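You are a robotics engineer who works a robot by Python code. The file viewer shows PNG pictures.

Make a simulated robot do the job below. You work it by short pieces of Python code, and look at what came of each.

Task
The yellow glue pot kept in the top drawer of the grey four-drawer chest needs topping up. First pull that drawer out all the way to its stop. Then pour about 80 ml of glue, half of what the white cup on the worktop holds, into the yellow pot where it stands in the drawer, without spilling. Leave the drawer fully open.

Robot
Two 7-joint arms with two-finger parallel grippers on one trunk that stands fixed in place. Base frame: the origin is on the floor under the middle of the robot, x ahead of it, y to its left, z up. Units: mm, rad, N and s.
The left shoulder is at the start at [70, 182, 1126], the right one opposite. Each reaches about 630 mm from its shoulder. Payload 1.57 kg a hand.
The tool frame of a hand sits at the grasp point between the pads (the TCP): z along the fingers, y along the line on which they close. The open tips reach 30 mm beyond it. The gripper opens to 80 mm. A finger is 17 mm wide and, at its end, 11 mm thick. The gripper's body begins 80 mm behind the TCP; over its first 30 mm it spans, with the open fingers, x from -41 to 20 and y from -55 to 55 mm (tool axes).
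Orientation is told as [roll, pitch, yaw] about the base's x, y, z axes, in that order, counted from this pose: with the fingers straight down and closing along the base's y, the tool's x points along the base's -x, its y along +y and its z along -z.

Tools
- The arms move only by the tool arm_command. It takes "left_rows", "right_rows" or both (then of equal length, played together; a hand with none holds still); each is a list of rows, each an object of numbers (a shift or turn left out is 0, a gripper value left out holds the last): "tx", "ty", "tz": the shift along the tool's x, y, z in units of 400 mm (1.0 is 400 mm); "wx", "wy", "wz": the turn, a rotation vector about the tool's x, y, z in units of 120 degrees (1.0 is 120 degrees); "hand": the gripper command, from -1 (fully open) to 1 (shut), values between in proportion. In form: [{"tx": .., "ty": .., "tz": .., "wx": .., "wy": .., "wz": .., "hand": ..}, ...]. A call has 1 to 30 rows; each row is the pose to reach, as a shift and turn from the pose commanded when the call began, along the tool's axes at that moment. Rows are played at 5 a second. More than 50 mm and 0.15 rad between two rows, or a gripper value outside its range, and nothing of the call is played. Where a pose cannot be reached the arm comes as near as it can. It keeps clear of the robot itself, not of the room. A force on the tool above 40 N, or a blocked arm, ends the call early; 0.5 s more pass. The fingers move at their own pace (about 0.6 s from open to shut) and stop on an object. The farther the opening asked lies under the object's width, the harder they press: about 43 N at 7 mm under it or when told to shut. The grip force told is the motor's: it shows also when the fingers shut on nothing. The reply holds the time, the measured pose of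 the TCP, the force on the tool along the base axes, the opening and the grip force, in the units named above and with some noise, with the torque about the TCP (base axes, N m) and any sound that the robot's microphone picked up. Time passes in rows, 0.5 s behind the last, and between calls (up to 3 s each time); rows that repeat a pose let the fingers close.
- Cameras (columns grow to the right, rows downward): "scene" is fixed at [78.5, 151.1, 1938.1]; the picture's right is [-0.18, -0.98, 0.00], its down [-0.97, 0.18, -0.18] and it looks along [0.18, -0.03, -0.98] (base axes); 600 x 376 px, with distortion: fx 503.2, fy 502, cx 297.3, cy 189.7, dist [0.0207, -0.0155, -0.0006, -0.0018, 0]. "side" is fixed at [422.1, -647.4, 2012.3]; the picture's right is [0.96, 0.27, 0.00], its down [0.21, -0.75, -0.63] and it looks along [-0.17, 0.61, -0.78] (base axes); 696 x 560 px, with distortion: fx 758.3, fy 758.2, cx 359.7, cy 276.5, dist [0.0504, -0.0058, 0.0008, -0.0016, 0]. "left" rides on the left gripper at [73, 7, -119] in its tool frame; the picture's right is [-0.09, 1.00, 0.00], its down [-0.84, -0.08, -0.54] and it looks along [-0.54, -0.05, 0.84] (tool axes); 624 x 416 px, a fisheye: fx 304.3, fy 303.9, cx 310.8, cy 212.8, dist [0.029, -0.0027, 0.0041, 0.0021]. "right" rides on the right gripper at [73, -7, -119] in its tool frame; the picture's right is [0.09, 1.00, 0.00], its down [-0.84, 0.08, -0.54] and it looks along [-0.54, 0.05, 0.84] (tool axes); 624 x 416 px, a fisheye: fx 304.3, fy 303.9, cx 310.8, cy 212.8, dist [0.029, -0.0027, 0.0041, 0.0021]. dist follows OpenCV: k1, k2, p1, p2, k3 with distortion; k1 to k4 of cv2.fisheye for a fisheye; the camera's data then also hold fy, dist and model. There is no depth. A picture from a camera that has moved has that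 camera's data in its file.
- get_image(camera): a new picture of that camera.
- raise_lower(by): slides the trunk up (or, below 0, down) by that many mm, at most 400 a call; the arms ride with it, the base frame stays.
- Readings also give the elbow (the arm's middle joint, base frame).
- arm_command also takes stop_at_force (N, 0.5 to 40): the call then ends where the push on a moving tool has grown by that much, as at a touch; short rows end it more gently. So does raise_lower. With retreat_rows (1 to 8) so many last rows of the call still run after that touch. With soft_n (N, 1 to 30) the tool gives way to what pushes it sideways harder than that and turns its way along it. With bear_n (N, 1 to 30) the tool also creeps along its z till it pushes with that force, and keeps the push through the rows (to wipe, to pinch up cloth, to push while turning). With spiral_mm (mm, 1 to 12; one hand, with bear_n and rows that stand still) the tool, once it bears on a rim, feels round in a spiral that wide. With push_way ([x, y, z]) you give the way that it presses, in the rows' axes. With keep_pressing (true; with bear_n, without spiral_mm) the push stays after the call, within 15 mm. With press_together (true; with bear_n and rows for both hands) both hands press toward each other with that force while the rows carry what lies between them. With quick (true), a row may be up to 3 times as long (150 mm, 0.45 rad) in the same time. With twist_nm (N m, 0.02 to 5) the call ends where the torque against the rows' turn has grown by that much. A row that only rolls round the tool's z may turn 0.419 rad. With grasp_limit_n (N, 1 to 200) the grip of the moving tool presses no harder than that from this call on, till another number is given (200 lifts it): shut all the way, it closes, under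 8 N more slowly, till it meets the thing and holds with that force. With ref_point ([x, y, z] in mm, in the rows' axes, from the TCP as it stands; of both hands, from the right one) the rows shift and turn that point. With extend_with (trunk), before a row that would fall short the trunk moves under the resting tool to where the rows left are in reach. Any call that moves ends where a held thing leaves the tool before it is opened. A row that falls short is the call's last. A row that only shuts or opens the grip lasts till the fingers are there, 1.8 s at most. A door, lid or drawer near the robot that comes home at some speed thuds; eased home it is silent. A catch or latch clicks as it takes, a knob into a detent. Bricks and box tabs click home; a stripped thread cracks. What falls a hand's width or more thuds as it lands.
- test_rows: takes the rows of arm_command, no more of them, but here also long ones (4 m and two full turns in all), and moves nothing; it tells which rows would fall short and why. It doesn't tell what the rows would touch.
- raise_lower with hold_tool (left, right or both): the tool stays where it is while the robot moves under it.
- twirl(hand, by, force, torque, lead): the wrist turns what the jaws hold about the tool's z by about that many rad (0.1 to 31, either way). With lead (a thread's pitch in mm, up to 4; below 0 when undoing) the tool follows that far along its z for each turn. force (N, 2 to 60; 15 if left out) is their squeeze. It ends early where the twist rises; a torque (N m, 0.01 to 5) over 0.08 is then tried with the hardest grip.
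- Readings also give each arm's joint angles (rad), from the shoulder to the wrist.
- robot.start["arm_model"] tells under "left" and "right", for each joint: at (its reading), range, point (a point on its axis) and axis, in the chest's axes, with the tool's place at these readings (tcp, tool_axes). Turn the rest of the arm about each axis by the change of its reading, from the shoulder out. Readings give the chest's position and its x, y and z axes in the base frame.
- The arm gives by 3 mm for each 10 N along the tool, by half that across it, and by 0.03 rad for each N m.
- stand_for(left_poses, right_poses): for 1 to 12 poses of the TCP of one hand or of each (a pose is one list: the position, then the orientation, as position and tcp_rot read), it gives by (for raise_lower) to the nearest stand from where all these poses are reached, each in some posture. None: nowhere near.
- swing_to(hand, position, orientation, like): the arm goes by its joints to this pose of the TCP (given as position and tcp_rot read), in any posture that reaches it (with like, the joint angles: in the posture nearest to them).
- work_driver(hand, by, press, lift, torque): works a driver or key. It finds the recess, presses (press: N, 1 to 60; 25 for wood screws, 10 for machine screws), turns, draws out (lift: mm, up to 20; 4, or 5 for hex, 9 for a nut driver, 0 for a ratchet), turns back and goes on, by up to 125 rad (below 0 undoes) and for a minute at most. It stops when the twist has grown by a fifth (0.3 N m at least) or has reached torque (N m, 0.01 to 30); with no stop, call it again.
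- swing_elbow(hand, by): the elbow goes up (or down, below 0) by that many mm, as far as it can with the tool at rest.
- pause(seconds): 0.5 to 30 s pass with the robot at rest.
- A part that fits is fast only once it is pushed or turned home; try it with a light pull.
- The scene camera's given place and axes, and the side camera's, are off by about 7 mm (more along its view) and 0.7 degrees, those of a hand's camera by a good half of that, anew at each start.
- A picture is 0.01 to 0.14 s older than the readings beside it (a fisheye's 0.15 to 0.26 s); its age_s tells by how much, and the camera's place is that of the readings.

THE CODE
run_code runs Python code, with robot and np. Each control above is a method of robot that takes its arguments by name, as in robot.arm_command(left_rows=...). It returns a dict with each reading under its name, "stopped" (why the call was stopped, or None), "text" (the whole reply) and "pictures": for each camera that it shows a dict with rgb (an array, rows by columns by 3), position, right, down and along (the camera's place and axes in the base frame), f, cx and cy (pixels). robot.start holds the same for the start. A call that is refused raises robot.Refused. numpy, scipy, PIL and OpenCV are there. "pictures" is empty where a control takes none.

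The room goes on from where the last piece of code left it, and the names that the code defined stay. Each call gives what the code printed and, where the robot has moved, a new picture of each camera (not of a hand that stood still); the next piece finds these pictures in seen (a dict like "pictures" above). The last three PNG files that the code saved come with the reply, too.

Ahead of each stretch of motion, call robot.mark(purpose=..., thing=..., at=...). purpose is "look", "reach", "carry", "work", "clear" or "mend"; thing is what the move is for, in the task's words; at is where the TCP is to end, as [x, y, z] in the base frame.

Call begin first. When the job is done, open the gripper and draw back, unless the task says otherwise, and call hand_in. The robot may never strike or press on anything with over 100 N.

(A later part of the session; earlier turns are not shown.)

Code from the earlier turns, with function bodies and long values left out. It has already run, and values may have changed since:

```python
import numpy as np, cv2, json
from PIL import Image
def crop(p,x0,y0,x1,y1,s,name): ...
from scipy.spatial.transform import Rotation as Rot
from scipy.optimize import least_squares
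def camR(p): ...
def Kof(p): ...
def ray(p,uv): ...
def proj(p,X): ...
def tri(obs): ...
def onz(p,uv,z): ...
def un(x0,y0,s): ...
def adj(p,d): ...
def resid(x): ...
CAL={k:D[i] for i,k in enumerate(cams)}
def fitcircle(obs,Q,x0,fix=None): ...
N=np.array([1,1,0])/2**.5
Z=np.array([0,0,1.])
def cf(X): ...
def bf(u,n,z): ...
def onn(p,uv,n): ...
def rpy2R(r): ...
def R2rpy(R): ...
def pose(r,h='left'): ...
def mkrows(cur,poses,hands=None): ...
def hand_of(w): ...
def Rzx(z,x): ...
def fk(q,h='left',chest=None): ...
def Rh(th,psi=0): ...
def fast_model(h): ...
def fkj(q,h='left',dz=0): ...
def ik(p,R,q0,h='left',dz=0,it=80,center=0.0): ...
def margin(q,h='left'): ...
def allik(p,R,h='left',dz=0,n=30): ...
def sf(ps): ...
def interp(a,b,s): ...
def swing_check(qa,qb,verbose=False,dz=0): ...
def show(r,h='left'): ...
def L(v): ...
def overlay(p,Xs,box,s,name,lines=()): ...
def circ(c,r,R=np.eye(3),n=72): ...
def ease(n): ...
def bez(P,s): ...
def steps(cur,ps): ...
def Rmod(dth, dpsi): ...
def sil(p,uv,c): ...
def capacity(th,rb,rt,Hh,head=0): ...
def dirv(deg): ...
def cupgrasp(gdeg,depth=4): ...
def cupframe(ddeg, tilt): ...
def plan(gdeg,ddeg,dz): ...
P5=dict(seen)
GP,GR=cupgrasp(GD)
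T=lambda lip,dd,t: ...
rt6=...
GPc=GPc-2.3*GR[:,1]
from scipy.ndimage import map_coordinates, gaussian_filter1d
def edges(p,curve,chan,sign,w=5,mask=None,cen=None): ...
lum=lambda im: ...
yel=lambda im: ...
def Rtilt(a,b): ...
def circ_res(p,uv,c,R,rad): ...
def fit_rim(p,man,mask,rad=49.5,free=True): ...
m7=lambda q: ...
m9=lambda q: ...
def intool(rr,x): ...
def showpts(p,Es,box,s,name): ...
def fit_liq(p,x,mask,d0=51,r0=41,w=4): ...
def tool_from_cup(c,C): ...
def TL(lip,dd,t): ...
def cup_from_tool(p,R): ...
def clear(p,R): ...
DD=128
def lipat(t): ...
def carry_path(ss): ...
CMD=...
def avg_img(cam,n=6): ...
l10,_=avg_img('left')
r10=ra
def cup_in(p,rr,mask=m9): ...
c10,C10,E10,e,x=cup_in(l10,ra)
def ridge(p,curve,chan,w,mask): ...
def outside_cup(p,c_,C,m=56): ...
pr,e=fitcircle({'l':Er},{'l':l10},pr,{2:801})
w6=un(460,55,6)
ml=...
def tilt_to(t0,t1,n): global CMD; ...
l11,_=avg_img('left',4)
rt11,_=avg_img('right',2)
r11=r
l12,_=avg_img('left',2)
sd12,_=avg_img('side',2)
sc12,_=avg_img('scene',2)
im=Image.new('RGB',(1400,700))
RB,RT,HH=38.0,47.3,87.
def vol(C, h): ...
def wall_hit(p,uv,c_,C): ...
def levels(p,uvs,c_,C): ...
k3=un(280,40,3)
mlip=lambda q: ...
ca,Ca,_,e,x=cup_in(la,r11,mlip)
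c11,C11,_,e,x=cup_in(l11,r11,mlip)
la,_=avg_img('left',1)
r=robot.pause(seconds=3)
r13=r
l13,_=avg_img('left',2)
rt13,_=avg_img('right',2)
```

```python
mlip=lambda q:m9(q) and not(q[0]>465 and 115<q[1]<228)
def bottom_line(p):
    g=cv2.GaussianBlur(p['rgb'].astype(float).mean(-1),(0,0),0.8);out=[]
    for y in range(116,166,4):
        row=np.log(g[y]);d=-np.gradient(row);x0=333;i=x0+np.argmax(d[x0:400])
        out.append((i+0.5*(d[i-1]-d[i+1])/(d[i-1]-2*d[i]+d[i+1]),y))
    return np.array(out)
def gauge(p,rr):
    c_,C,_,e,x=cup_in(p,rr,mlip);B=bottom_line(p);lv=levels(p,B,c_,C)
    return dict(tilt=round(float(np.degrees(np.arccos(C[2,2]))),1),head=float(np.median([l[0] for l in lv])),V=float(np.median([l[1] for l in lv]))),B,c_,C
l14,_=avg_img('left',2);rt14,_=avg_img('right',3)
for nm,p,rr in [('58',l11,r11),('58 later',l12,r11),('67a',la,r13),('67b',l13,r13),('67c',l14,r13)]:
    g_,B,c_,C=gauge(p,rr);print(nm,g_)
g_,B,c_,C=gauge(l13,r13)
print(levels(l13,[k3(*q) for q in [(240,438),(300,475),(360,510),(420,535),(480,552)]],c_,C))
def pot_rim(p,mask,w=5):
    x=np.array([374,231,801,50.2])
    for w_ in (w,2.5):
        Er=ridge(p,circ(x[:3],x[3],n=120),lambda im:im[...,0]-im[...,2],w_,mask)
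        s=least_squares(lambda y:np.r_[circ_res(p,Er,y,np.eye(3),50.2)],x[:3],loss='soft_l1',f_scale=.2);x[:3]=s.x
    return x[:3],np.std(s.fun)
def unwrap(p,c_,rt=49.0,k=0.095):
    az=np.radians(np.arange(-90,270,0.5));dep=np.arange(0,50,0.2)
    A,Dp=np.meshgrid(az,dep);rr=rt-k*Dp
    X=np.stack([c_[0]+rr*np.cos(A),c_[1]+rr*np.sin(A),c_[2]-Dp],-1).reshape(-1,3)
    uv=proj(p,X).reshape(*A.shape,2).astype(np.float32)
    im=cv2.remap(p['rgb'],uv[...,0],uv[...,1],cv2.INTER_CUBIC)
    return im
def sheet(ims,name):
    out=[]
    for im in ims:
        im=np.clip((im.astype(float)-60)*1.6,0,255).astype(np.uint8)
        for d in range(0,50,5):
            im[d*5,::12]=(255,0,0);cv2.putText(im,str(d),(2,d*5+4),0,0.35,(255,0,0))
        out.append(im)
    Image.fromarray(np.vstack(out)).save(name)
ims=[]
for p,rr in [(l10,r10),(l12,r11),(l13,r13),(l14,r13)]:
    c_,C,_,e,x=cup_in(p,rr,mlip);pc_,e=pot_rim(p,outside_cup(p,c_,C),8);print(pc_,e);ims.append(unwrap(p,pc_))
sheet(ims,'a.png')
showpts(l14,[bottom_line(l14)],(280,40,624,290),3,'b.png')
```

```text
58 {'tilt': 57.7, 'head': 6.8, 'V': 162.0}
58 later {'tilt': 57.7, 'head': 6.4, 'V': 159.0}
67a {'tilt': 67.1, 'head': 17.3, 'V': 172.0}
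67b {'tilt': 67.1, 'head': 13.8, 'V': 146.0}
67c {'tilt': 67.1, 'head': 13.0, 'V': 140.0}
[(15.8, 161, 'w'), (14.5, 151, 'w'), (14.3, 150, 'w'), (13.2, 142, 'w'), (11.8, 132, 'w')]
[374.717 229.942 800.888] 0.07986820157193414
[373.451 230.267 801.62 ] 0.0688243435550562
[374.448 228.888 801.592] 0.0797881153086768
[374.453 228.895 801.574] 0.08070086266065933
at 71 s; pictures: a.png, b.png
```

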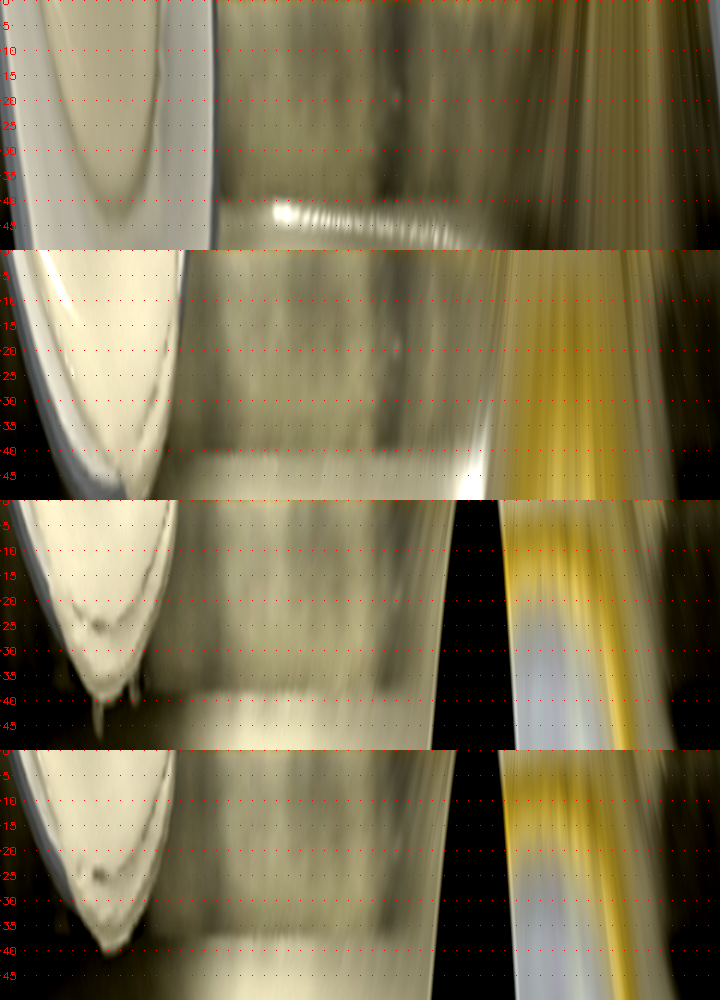

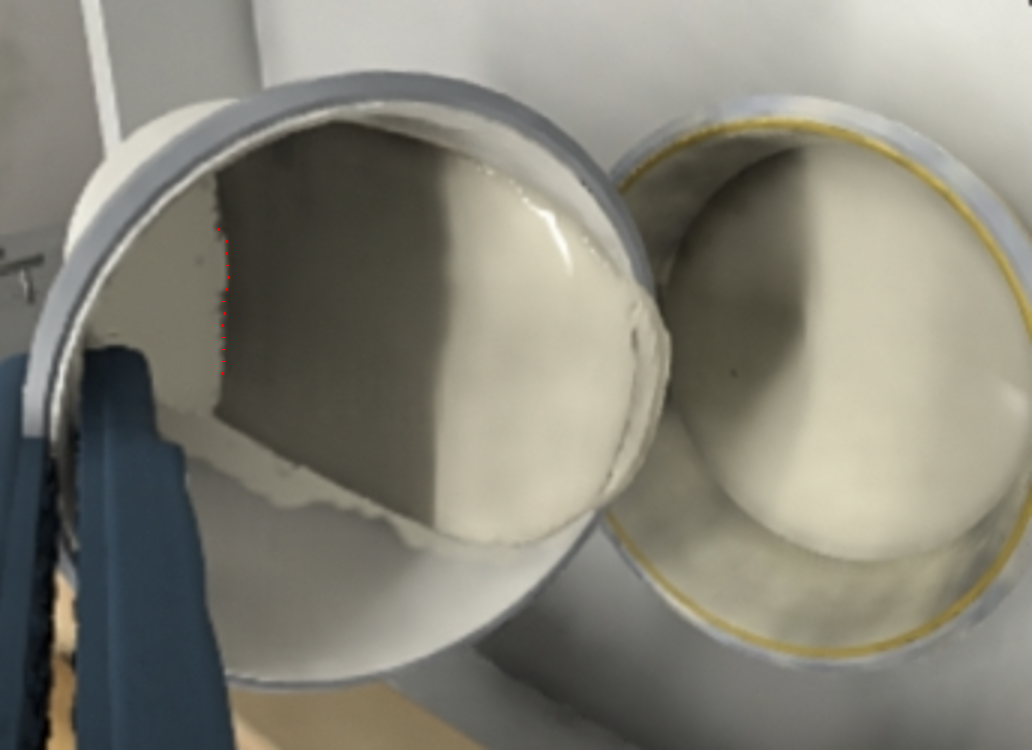

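```python
import time
def level_of(p,c_,az0,az1,lo=20,hi=46,rt=49.2,k=0.097,sig=4):
    az=np.radians(np.arange(az0,az1,1.0));dep=np.arange(lo-4,hi+4,0.2)
    A,Dp=np.meshgrid(az,dep);rr=rt-k*Dp
    X=np.stack([c_[0]+rr*np.cos(A),c_[1]+rr*np.sin(A),c_[2]-Dp],-1).reshape(-1,3)
    uv=proj(p,X).reshape(*A.shape,2).astype(np.float32)
    im=cv2.remap(p['rgb'].astype(np.float32),uv[...,0],uv[...,1],cv2.INTER_CUBIC)
    v=np.log(im[...,2].mean(1)+1);g=gaussian_filter1d(v,sig,order=1);g[(dep<lo)|(dep>hi)]=-9
    i=np.argmax(g);return round(float(dep[i]),1),round(float(g[i]*100),2)
def ml_of(d0,d): 
    r0=49.2-0.097*d0;r1=49.2-0.097*d;return round(np.pi*(d0-d)*(r0*r0+r0*r1+r1*r1)/3000,1)
def left_level(p,rr):
    c_,C=cup_from_tool(*pose(rr));pc_,e=pot_rim(p,outside_cup(p,c_,C,58),8);return level_of(p,pc_,5,70),pc_,e
def rmask(q): return not(q[0]<432 and q[1]>108) and q[0]<460
t0=time.time()
for p,rr in [(l10,r10),(l11,r11),(l12,r11),(l13,r13),(l14,r13)]: print(left_level(p,rr))
print(time.time()-t0)
rt5=adj(P5['right'],CAL['right']);ims=[]
for p in (rt5,rt6,rt11,rt13,rt14):
    pc_,e=pot_rim(p,rmask,3);print(pc_,e,level_of(p,pc_,45,105,sig=7));ims.append(unwrap(p,pc_))
sheet(ims[1:],'a.png')
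l15,_=avg_img('left',2);print('now',left_level(l15,r13))
print([ (t,clear(*TL(lipat(t),DD,t))) for t in (72,76,80)])
```

```text
((41.0, 1.85), array([374.719, 229.944, 800.893]), np.float64(0.08008406362093216))
((41.2, 1.39), array([373.444, 230.267, 801.627]), np.float64(0.06678192156054708))
((41.0, 1.41), array([373.449, 230.265, 801.624]), np.float64(0.06724971629340562))
((38.8, 1.72), array([374.455, 228.9  , 801.569]), np.float64(0.08082230373618986))
((37.6, 1.75), array([374.46 , 228.905, 801.541]), np.float64(0.0820160766595561))
2.961559772491455
[376.342 239.081 788.842] 0.32967174289457535 (39.2, 1.16)
[375.504 237.078 787.927] 0.3065224429254898 (39.4, 0.72)
[375.811 236.265 789.07 ] 0.33316773922177645 (40.0, 0.87)
[376.015 236.91  787.787] 0.32940068407914025 (37.2, 0.88)
[376.146 237.283 786.646] 0.3140964997947915 (36.0, 0.87)
now ((36.4, 1.72), array([374.469, 228.895, 801.541]), np.float64(0.08416796559296486))
[(72, (35, 16)), (76, (35, 15)), (80, (32, 14))]
at 74 s; pictures: a.png
```

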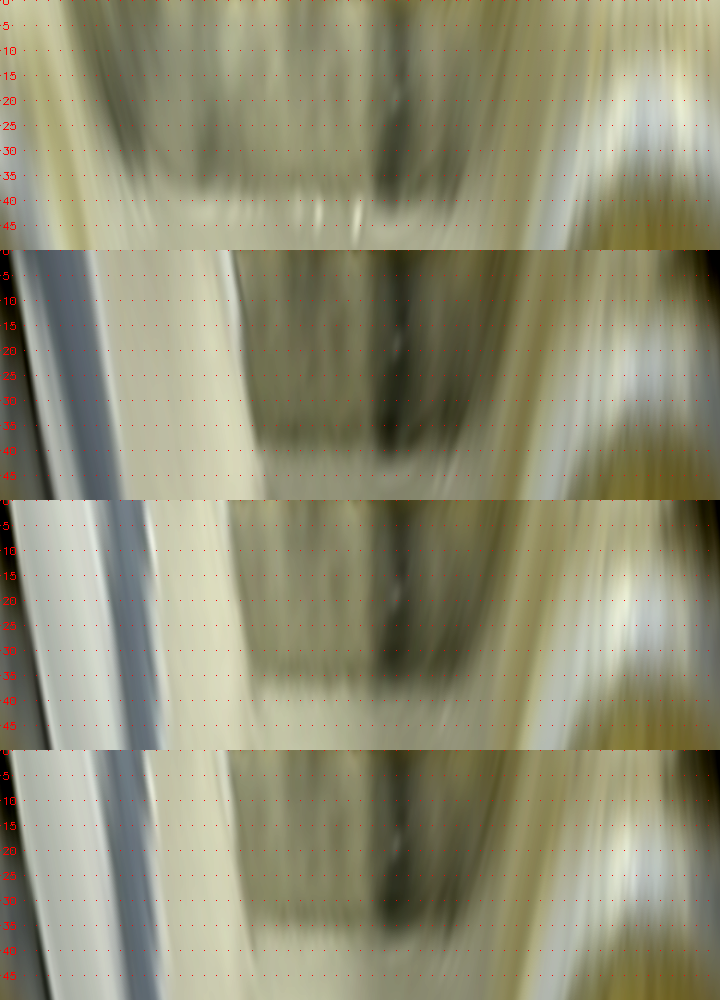

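```python
def ridge(p,curve,chan,w,mask):
    uv=proj(p,curve);img=chan(p['rgb'].astype(np.float32));cen=uv.mean(0)
    uv=np.array([q for q in uv if mask(q)]);n=(uv-cen)/np.linalg.norm(uv-cen,axis=1,keepdims=True);s=np.arange(-w,w+.01,.1)
    P_=(uv[:,None]+s[None,:,None]*n[:,None]).astype(np.float32)
    v=gaussian_filter1d(cv2.remap(img,P_[...,0],P_[...,1],cv2.INTER_CUBIC),5,axis=1);i=v.argmax(1);ok=(i>2)&(i<len(s)-3)
    return (uv+s[i][:,None]*n)[ok]
D0=41.2;LOG=[]
def probe(rr):
    p,_=avg_img('left',1);(d,cnf),pc_,e=left_level(p,rr)
    c_,C=cup_from_tool(*pose(rr));lv=levels(p,bottom_line(p),c_+np.array([-1.5,-2,0.6]),C)
    v=ml_of(D0,d);LOG.append((rr['time_s'],v))
    print(rr['time_s'],'depth',d,cnf,round(e,2),'ml',v,'cup V',np.median([l[1] for l in lv]),'F',rr.get('left_mean force',[0,0,0])[2]);return v,p
r=tilt_to(67,73,8);TILT=73;v,p=probe(r)
for i in range(10):
    if v>=58 or v<25: break
    r=robot.pause(seconds=1);v,p=probe(r)
crop(p,280,40,624,290,3,'a.png');sheet([unwrap(p,left_level(p,r)[1])],'b.png')
```

```text
78.4 depth 35.0 1.73 0.06 ml 40.3 cup V 131.0 F 0
79.6 depth 34.8 1.69 0.08 ml 41.7 cup V 119.0 F -1.58
80.7 depth 34.4 1.67 0.09 ml 44.3 cup V 119.0 F -1.85
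81.9 depth 33.8 1.71 0.08 ml 48.3 cup V 106.0 F -1.48
83.0 depth 33.6 1.67 0.08 ml 49.6 cup V 107.0 F -1.35
84.1 depth 33.2 1.68 0.08 ml 52.2 cup V 107.0 F -1.28
85.3 depth 32.8 1.66 0.08 ml 54.9 cup V 103.0 F -1.71
86.4 depth 32.6 1.71 0.08 ml 56.2 cup V 102.0 F -1.48
87.5 depth 32.6 1.7 0.08 ml 56.2 cup V 103.0 F -1.33
88.7 depth 32.2 1.73 0.08 ml 58.9 cup V 101.0 F -1.49
at 89 s; pictures: scene, left, side, a.png, b.png
```

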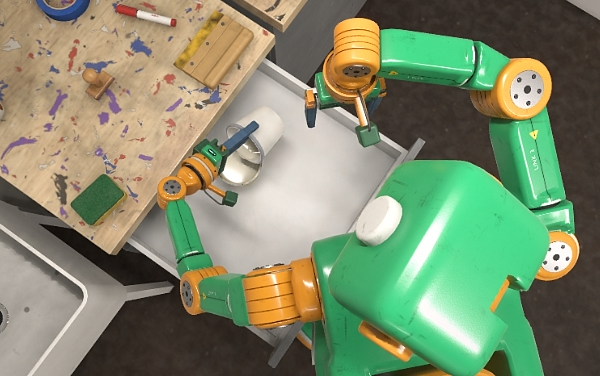

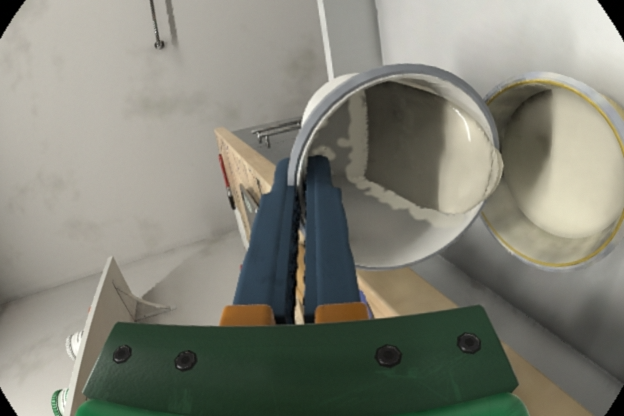

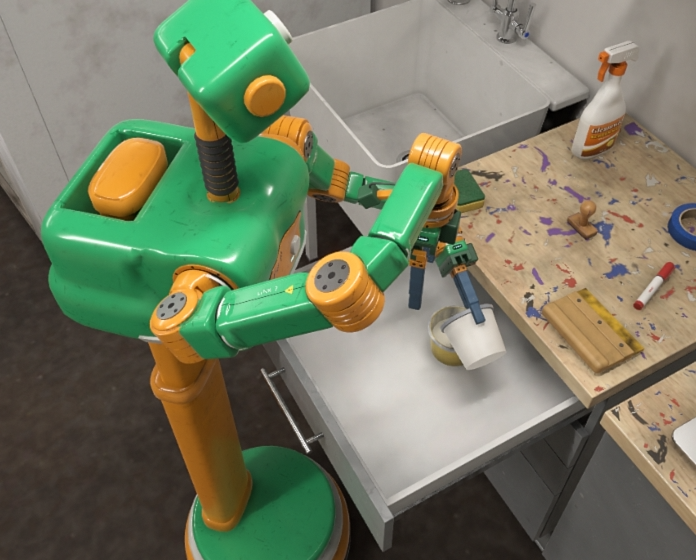

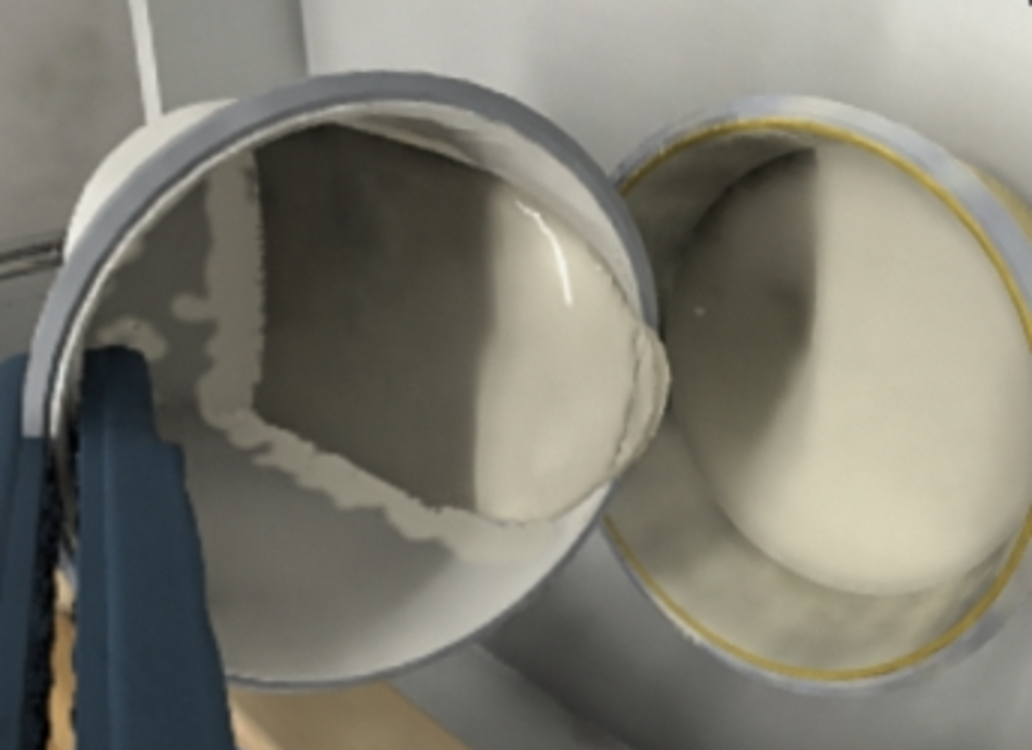

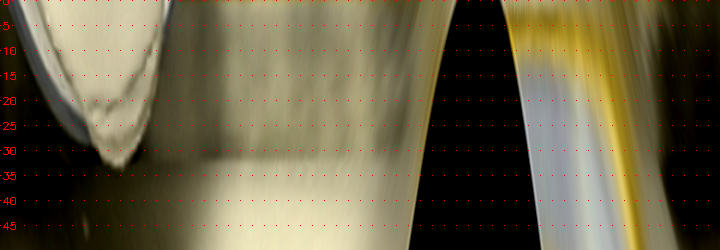

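```python
r=tilt_to(73,78,7);v,p=probe(r)
for i in range(16):
    if v>=77.5 or v<55: break
    r=robot.pause(seconds=1 if v<73 else 0.5);v,p=probe(r)
crop(p,280,40,624,290,3,'a.png')
r=tilt_to(78,46,10);show(r);v,p=probe(r)
r=robot.pause(seconds=4);v,p=probe(r);r16=r
l16,_=avg_img('left',3);crop(l16,280,40,624,290,3,'b.png')
rt16,_=avg_img('right',3);crop(rt16,340,60,480,190,7,'c.png')
```

```text
93.5 depth 31.4 1.74 0.08 ml 64.2 cup V 114.0 F 0
94.7 depth 31.0 1.81 0.09 ml 66.9 cup V 103.0 F -1.47
95.8 depth 31.0 1.79 0.09 ml 66.9 cup V 101.0 F -1.44
97.0 depth 30.8 1.8 0.08 ml 68.3 cup V 100.0 F -1.57
98.1 depth 29.8 1.94 0.09 ml 75.0 cup V 96.0 F -1.31
98.6 depth 29.8 1.95 0.08 ml 75.0 cup V 96.0 F -1.64
99.1 depth 29.8 1.91 0.08 ml 75.0 cup V 96.0 F -1.36
99.6 depth 29.8 1.9 0.08 ml 75.0 cup V 96.0 F -1.09
100.1 depth 29.8 1.91 0.08 ml 75.0 cup V 96.0 F -1.5
100.6 depth 29.8 1.88 0.08 ml 75.0 cup V 96.0 F -1.11
101.2 depth 29.8 1.93 0.09 ml 75.0 cup V 96.0 F -1.35
101.7 depth 29.8 1.93 0.09 ml 75.0 cup V 96.0 F -1.03
102.2 depth 29.8 1.93 0.09 ml 75.0 cup V 96.0 F -1.1
102.7 depth 29.8 1.94 0.09 ml 75.0 cup V 96.0 F -1.69
103.2 depth 29.8 1.93 0.08 ml 75.0 cup V 96.0 F -1.15
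103.7 depth 29.8 1.91 0.09 ml 75.0 cup V 96.0 F -1.19
104.2 depth 29.8 1.96 0.09 ml 75.0 cup V 96.0 F -1.57
t 106.5 stopped None
   left_position [427.4, 169.6, 917.4]
   left_tcp_rot [-0.698, 0.002, 0.66]
   left_ft_force [0.5, -0.3, -1.6]
   left_moment [0.0, 0.01, 0.01]
   left_grip_width 3.3
   left_finger_force 43.2
   left_joint angles [0.309, 0.689, -0.38, 1.552, 1.189, -1.063, 0.831]
   left_elbow [145.4, 313.2, 1086.2]
   left joints allow a turn about the tool's z of [3.84, -2.967]
   trunk travel left (down, up) [-884.0, 56.0]
   chest position [3.4, 2.1, 1247.0]
106.5 depth 30.2 1.3 0.08 ml 72.3 cup V 56.0 F 0
110.6 depth 30.4 2.36 0.08 ml 70.9 cup V 77.0 F -1.2
at 111 s; pictures: scene, left, side, a.png, b.png, c.png
```

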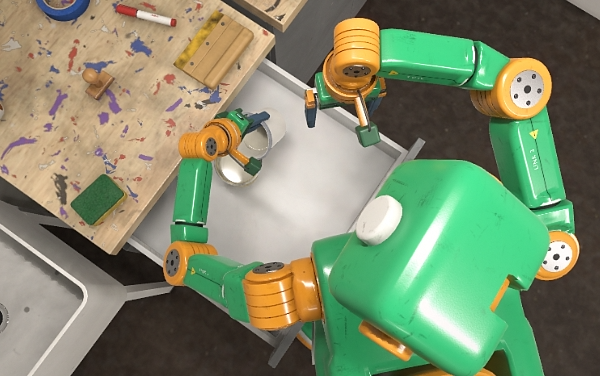

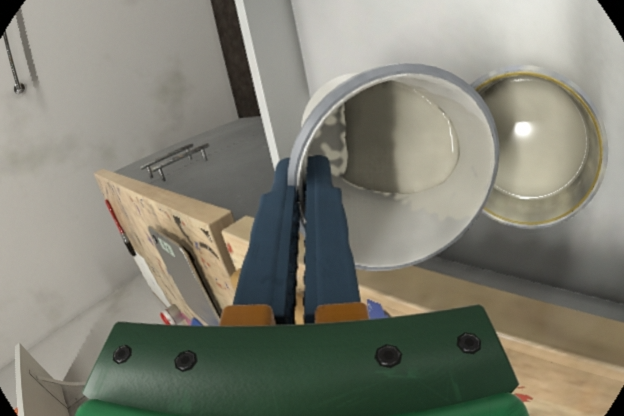

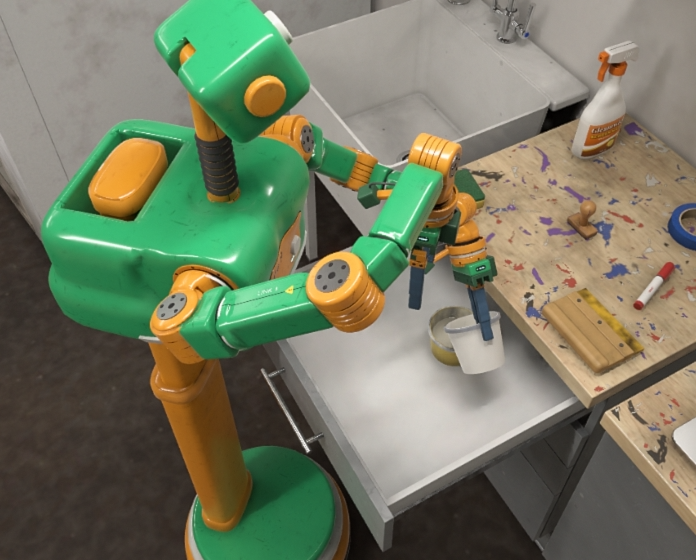

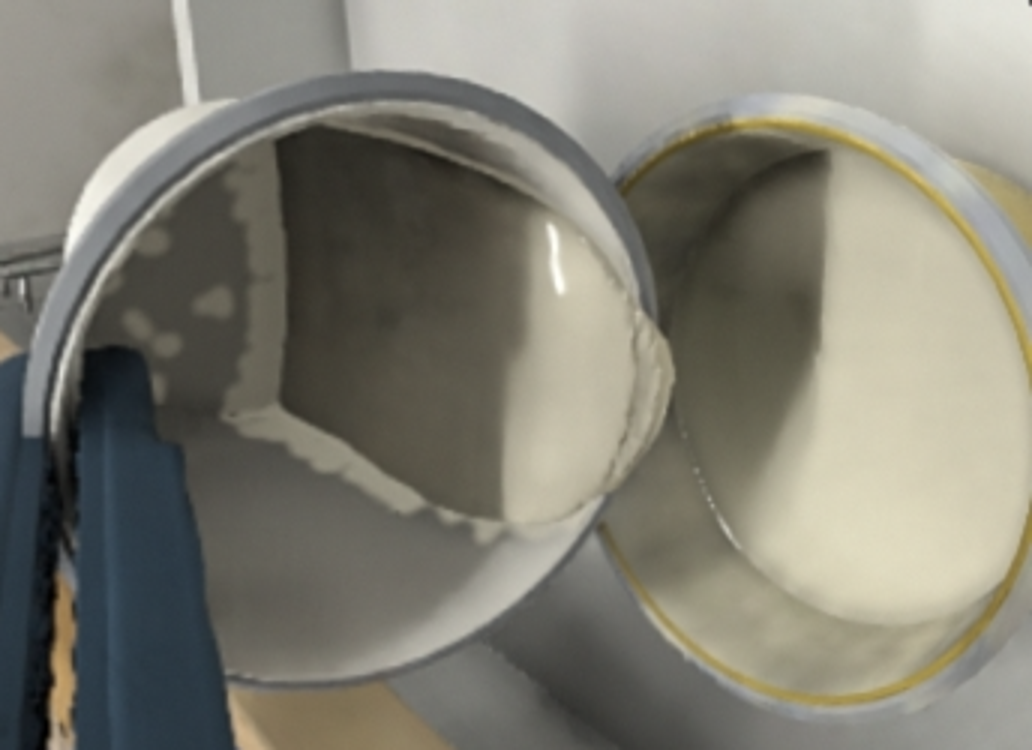

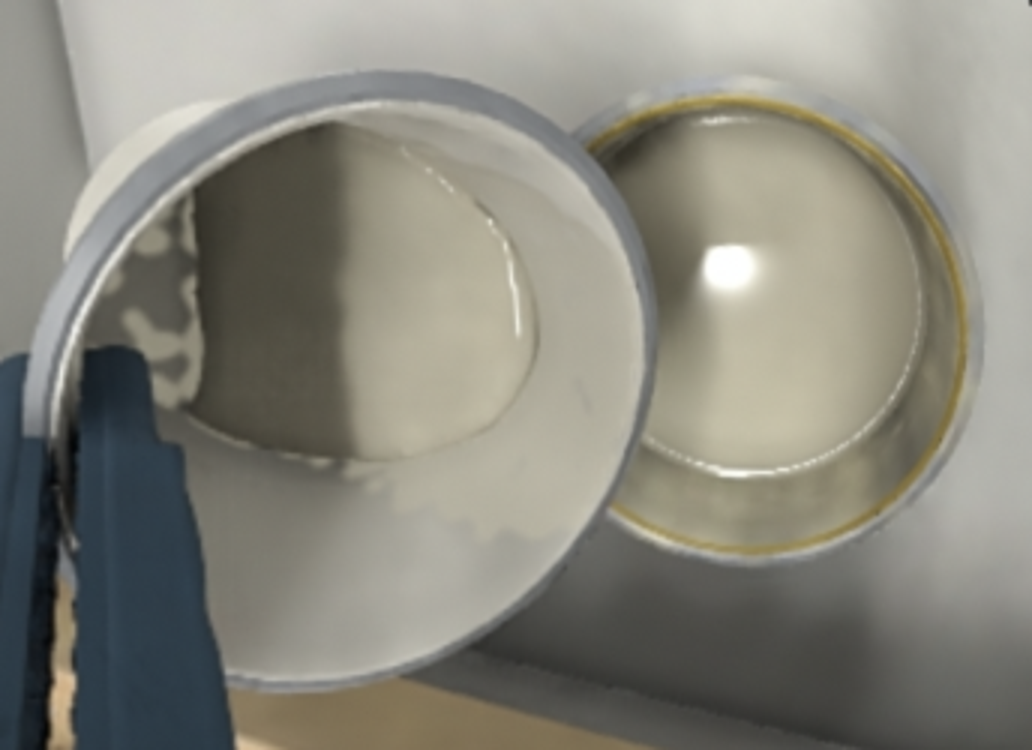

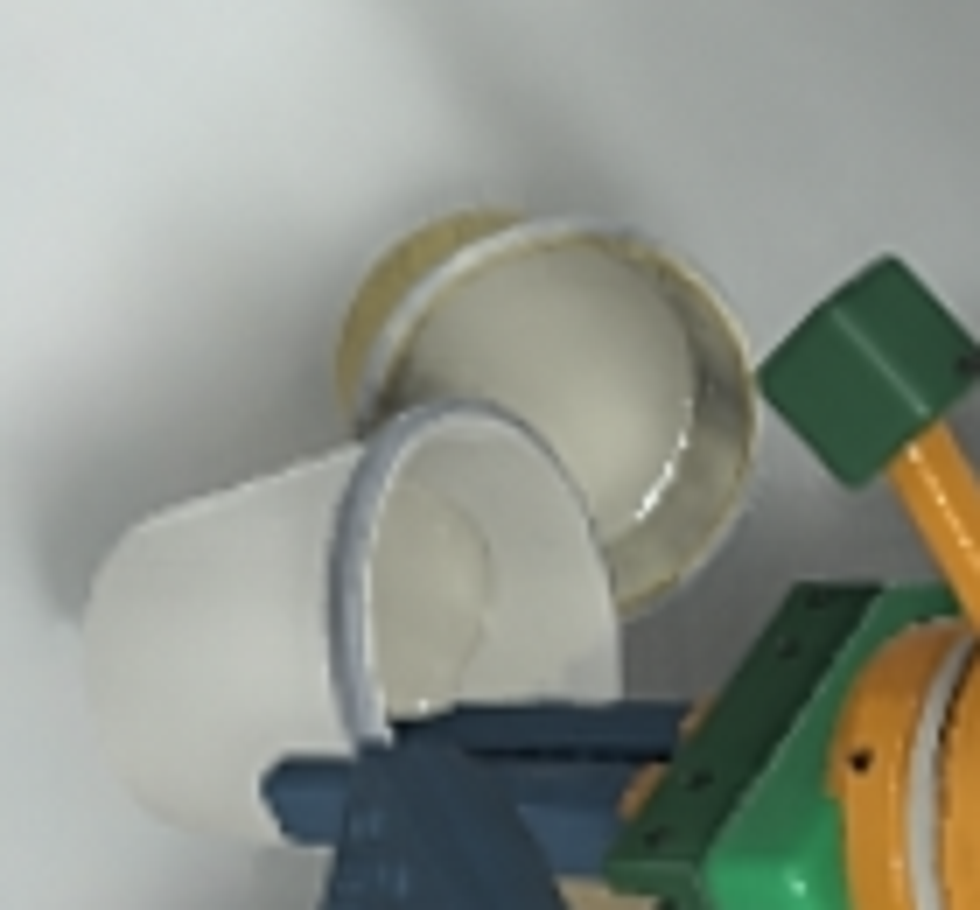

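```python
r=robot.pause(seconds=8);print(r['left_mean force'],r['right_mean force']);r17=r
l17,_=avg_img('left',5);rt17,_=avg_img('right',5)
g_,B,c17,C17=gauge(l17,r17);print(g_,left_level(l17,r17))
def contour(c_,C,h):
    zl=c_[2]-RT*np.sqrt(1-C[2,2]**2)+h;out=[];k=(RT-RB)/HH
    for a_ in np.linspace(0,2*np.pi,90):
        e=np.array([np.cos(a_),np.sin(a_),0]);top=c_+C@(RT*e);dv=C@(-k*e-Z);s=(zl-top[2])/dv[2]
        if 0<s<HH: out.append(top+s*dv)
    y=(zl-(c_-HH*C[:,2])[2])/C[2,1]
    if abs(y)<RB:
        for x in np.linspace(-1,1,20)*np.sqrt(RB*RB-y*y): out.append(c_+C@[x,y,-HH])
    return out
from scipy.optimize import brentq
def conV(c_,C,V): return contour(c_,C,brentq(lambda h:vol(C,h)-V,-80,20))
overlay(l10,[],(280,55,510,285),4,'a.png',[conV(c10,C10,V) for V in (140,160,180)])
overlay(l17,[],(280,55,510,285),4,'b.png',[conV(c17,C17,V) for V in (60,80,100)])
ims=[unwrap(l10,left_level(l10,r10)[1],49.2,.097),unwrap(l17,left_level(l17,r17)[1],49.2,.097)]
pcr=pot_rim(rt17,rmask,3)[0]
for p in (rt11,rt17):
    pc_,e=pot_rim(p,rmask,3);print(pc_,level_of(p,pc_,95,115,sig=7));ims.append(unwrap(p,pc_,49.2,.097))
sheet(ims,'c.png')
```

```text
[-0.06, -0.09, -1.14] [0.0, -0.06, 0.05]
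{'tilt': 46.3, 'head': -19.3, 'V': 73.0} ((30.4, 2.34), array([374.702, 229.96 , 801.261]), np.float64(0.0831203773873336))
[376.002 236.682 787.959] (41.0, 1.39)
[376.004 236.314 788.417] (28.0, 1.73)
at 119 s; pictures: scene, side, a.png, b.png, c.png
```

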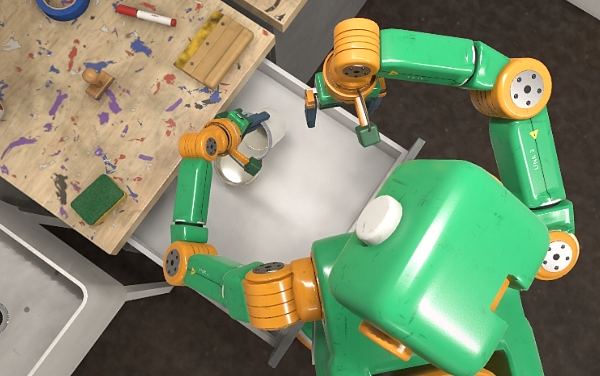

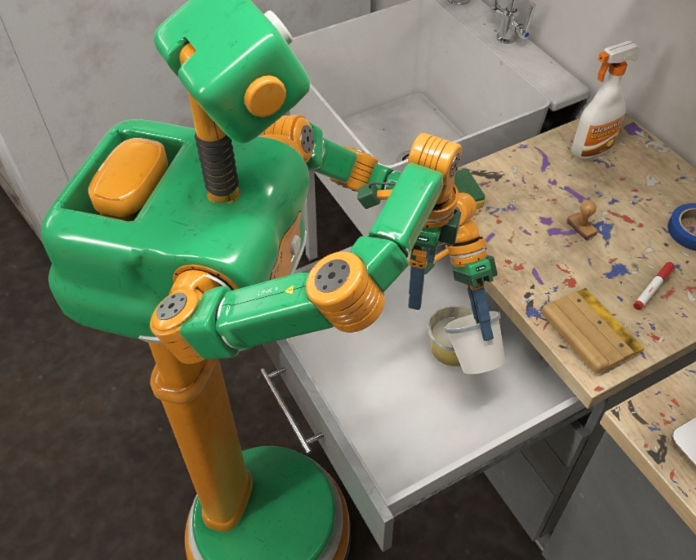

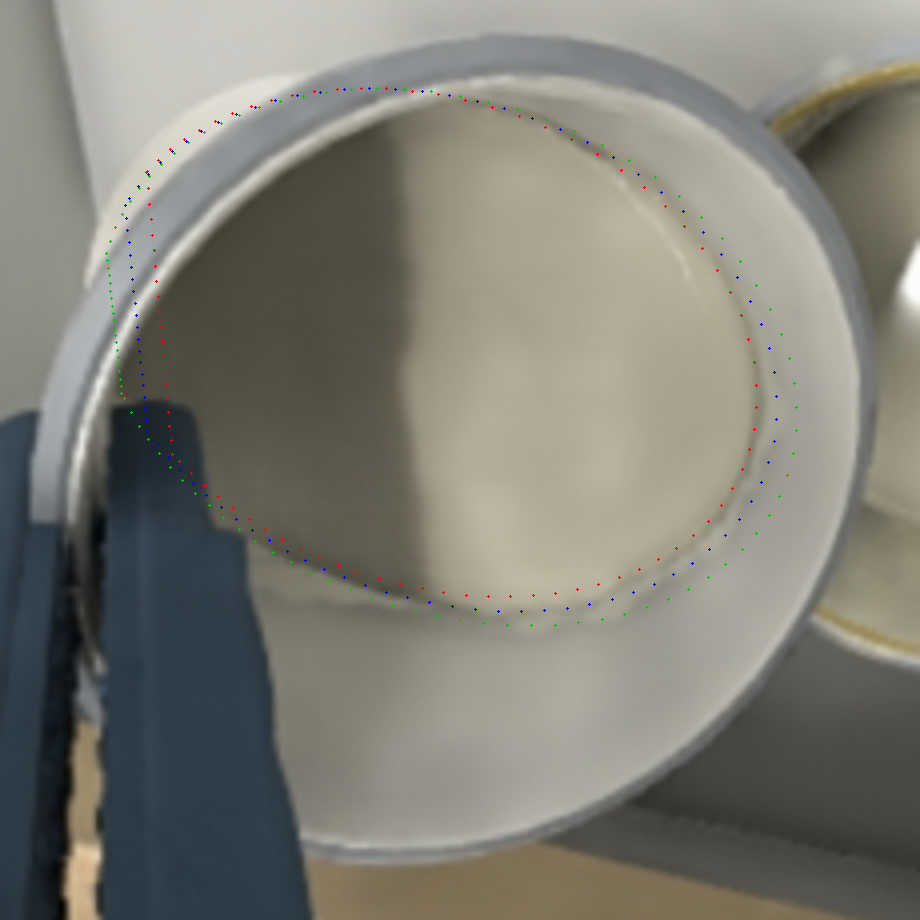

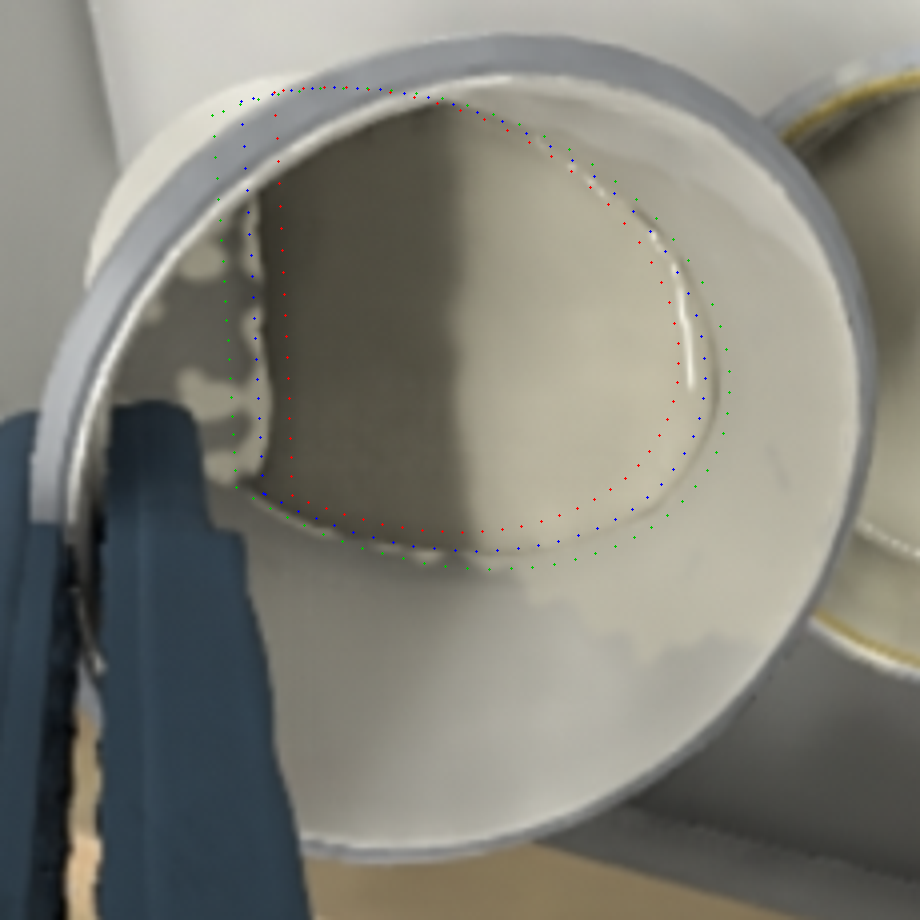

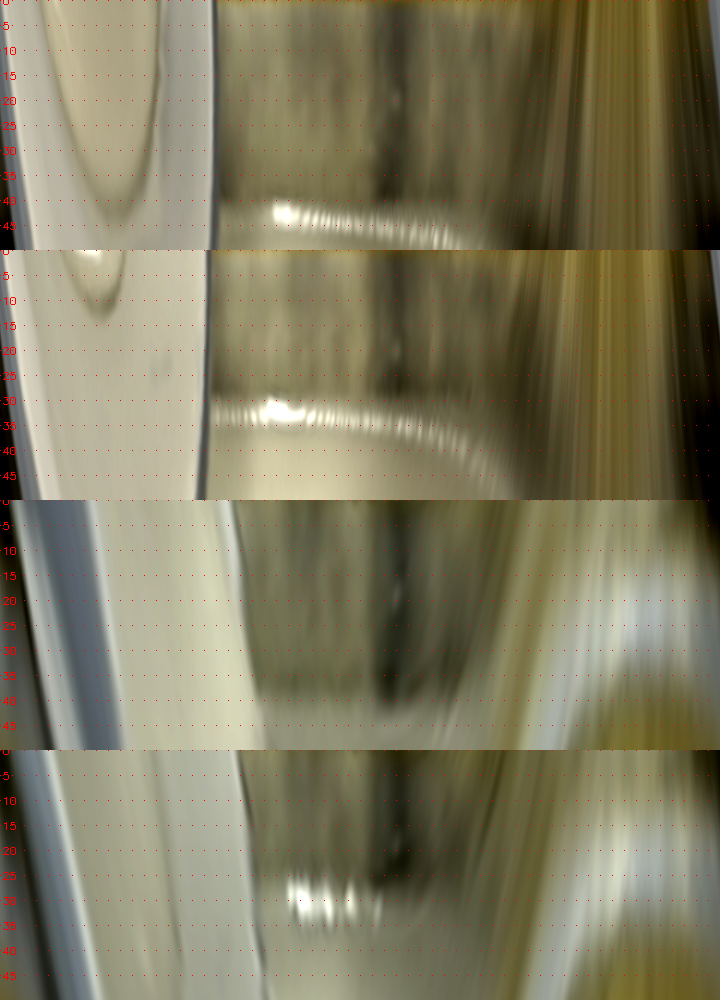

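```python
cA,CA=cup_from_tool(*CMD);END=(GPc+0.3*Z,GR);cE,CE=cup_from_tool(*END)
dC=cupframe(45,0).T@CE
ps=[]
for s in ease(26):
    c_=bez([cA,cA+90*Z,cE-150*N+40*Z,cE+65*Z,cE],s)
    k_=min(1,s/0.85);u_=max(0,1-s/0.62)
    C=cupframe(DD+(45-DD)*(0.5*k_+0.5*k_*k_*(3-2*k_)),46*u_**1.3)@Rot.from_rotvec(Rot.from_matrix(dC).as_rotvec()*k_).as_matrix()
    ps.append(tool_from_cup(c_,C))
ps+=[ps[-1]]
print(steps(CMD,ps));cl=np.array([clear(*p) for p in ps]);print(cl.T)
print([tuple(int(v) for v in cf(cup_from_tool(*p)[0])) for p in ps[8:]])
rows=mkrows(CMD,ps);t=robot.test_rows(left_rows=rows)['text'];print(t)
if t.startswith('every') and cl[:18,0].min()>=18 and cl[:,1].min()>=12 and steps(CMD,ps)[1]<0.15:
    robot.mark(purpose='carry',thing='white cup',at=L(END[0]))
    r=robot.arm_command(left_rows=rows);show(r);CMD=ps[-1];print(CMD[0],R2rpy(CMD[1]))
```

```text
(np.float64(14.715508069481398), 0.13899165604387645)
[[ 38  39  41  43  48  52  54  54  52  48  40  31  28  32  36  37  36  34  30  25  20  14   8   3   0   0   0]
 [ 16  18  21  24  26  31  40  51  62  72  81  89  97 104 107 108 108 107 106 104 102  98  95  92  89  88  88]]
[(136, 434, 960), (132, 441, 969), (128, 449, 978), (124, 460, 985), (121, 472, 991), (117, 486, 995), (115, 501, 998), (112, 516, 998), (111, 530, 998), (110, 543, 995), (109, 554, 992), (108, 563, 987), (108, 569, 981), (108, 573, 975), (108, 575, 969), (108, 576, 965), (108, 576, 962), (108, 576, 960), (108, 576, 960)]
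every row is in reach
t 124.1 stopped None
   left_position [452.4, 294.3, 958.8]
   left_tcp_rot [0.11, 0.004, -0.782]
   left_ft_force [1.3, -0.3, 0.7]
   left_moment [0.15, -0.06, -0.06]
   left_grip_width 3.3
   left_finger_force 43.5
   left_joint angles [1.082, 0.703, -1.002, 1.077, 1.04, -1.539, -0.52]
   left_elbow [230.0, 310.5, 1173.2]
   left joints allow a turn about the tool's z of [2.443, -4.363]
   trunk travel left (down, up) [-884.0, 56.0]
   chest position [4.6, 1.0, 1247.2]
[454.858 295.05  958.056] [ 0.105  0.    -0.785]
at 124 s; pictures: scene, left, side
```

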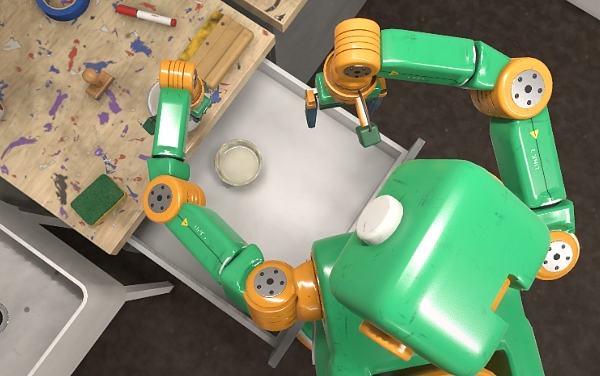

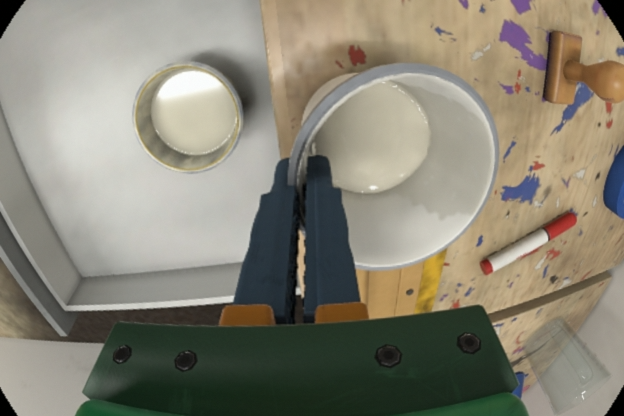

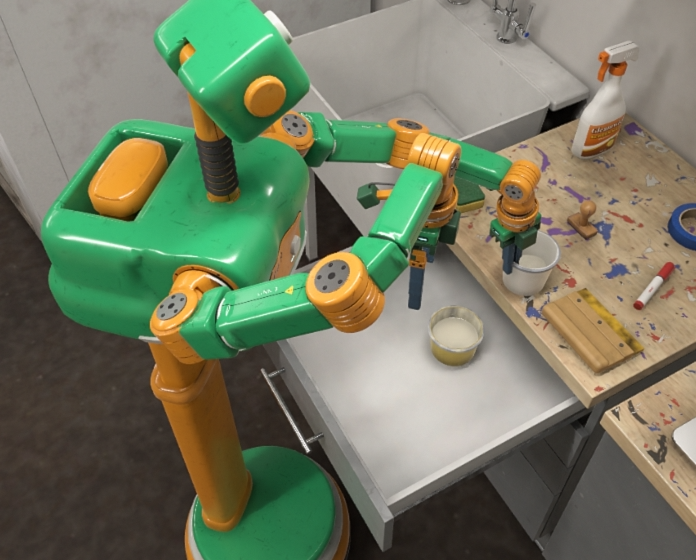

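```python
OUT=np.array([340,290,1060.]);p0=CMD[0];up=p0-52*GR[:,2]
ps=[CMD]
hs=[hand_of(26)]
for s in ease(14):
    p_=bez([p0,p0-60*GR[:,2],p0-75*GR[:,2],p0-90*GR[:,2],OUT],s);ps.append((p_,CMD[1]))
    hs.append(hand_of(26) if p_[2]<1015 else -1)
print([tuple(int(v) for v in GR.T@(p[0]-p0)) for p in ps])
rows=mkrows(CMD,ps,hs);t=robot.test_rows(left_rows=rows)['text'];print(t)
if t.startswith('every'):
    robot.mark(purpose='clear',thing='white cup',at=L(OUT))
    r=robot.arm_command(left_rows=rows);show(r);CMD=ps[-1]
    scF,_=avg_img('scene',4);sdF,_=avg_img('side',4);lF,_=avg_img('left',4);rF,_=avg_img('right',4)
    crop(scF,110,50,440,376,3,'a.png');crop(sdF,380,210,620,450,4,'b.png');crop(rF,330,40,560,280,4,'c.png')
```

```text
[(0, 0, 0), (0, 0, -3), (0, 0, -12), (0, 0, -24), (0, 0, -38), (0, 0, -51), (1, -1, -62), (4, -4, -72), (10, -9, -81), (19, -18, -88), (32, -30, -95), (46, -44, -101), (61, -58, -105), (73, -69, -109), (77, -73, -110)]
every row is in reach
t 128.3 stopped None
   left_position [337.8, 286.8, 1059.7]
   left_tcp_rot [0.111, -0.001, -0.782]
   left_ft_force [-0.4, 0.2, 0.2]
   left_moment [0.02, -0.04, 0.01]
   left_grip_width 79.9
   left_finger_force 0.1
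   left_joint angles [1.075, 1.215, -0.867, 2.007, 1.398, -1.841, -0.091]
   left_elbow [158.9, 382.7, 1214.4]
   left joints allow a turn about the tool's z of [2.793, -3.142]
   trunk travel left (down, up) [-884.0, 56.0]
   chest position [4.6, 2.3, 1245.4]
at 128 s; pictures: scene, left, side, a.png, b.png, c.png
```

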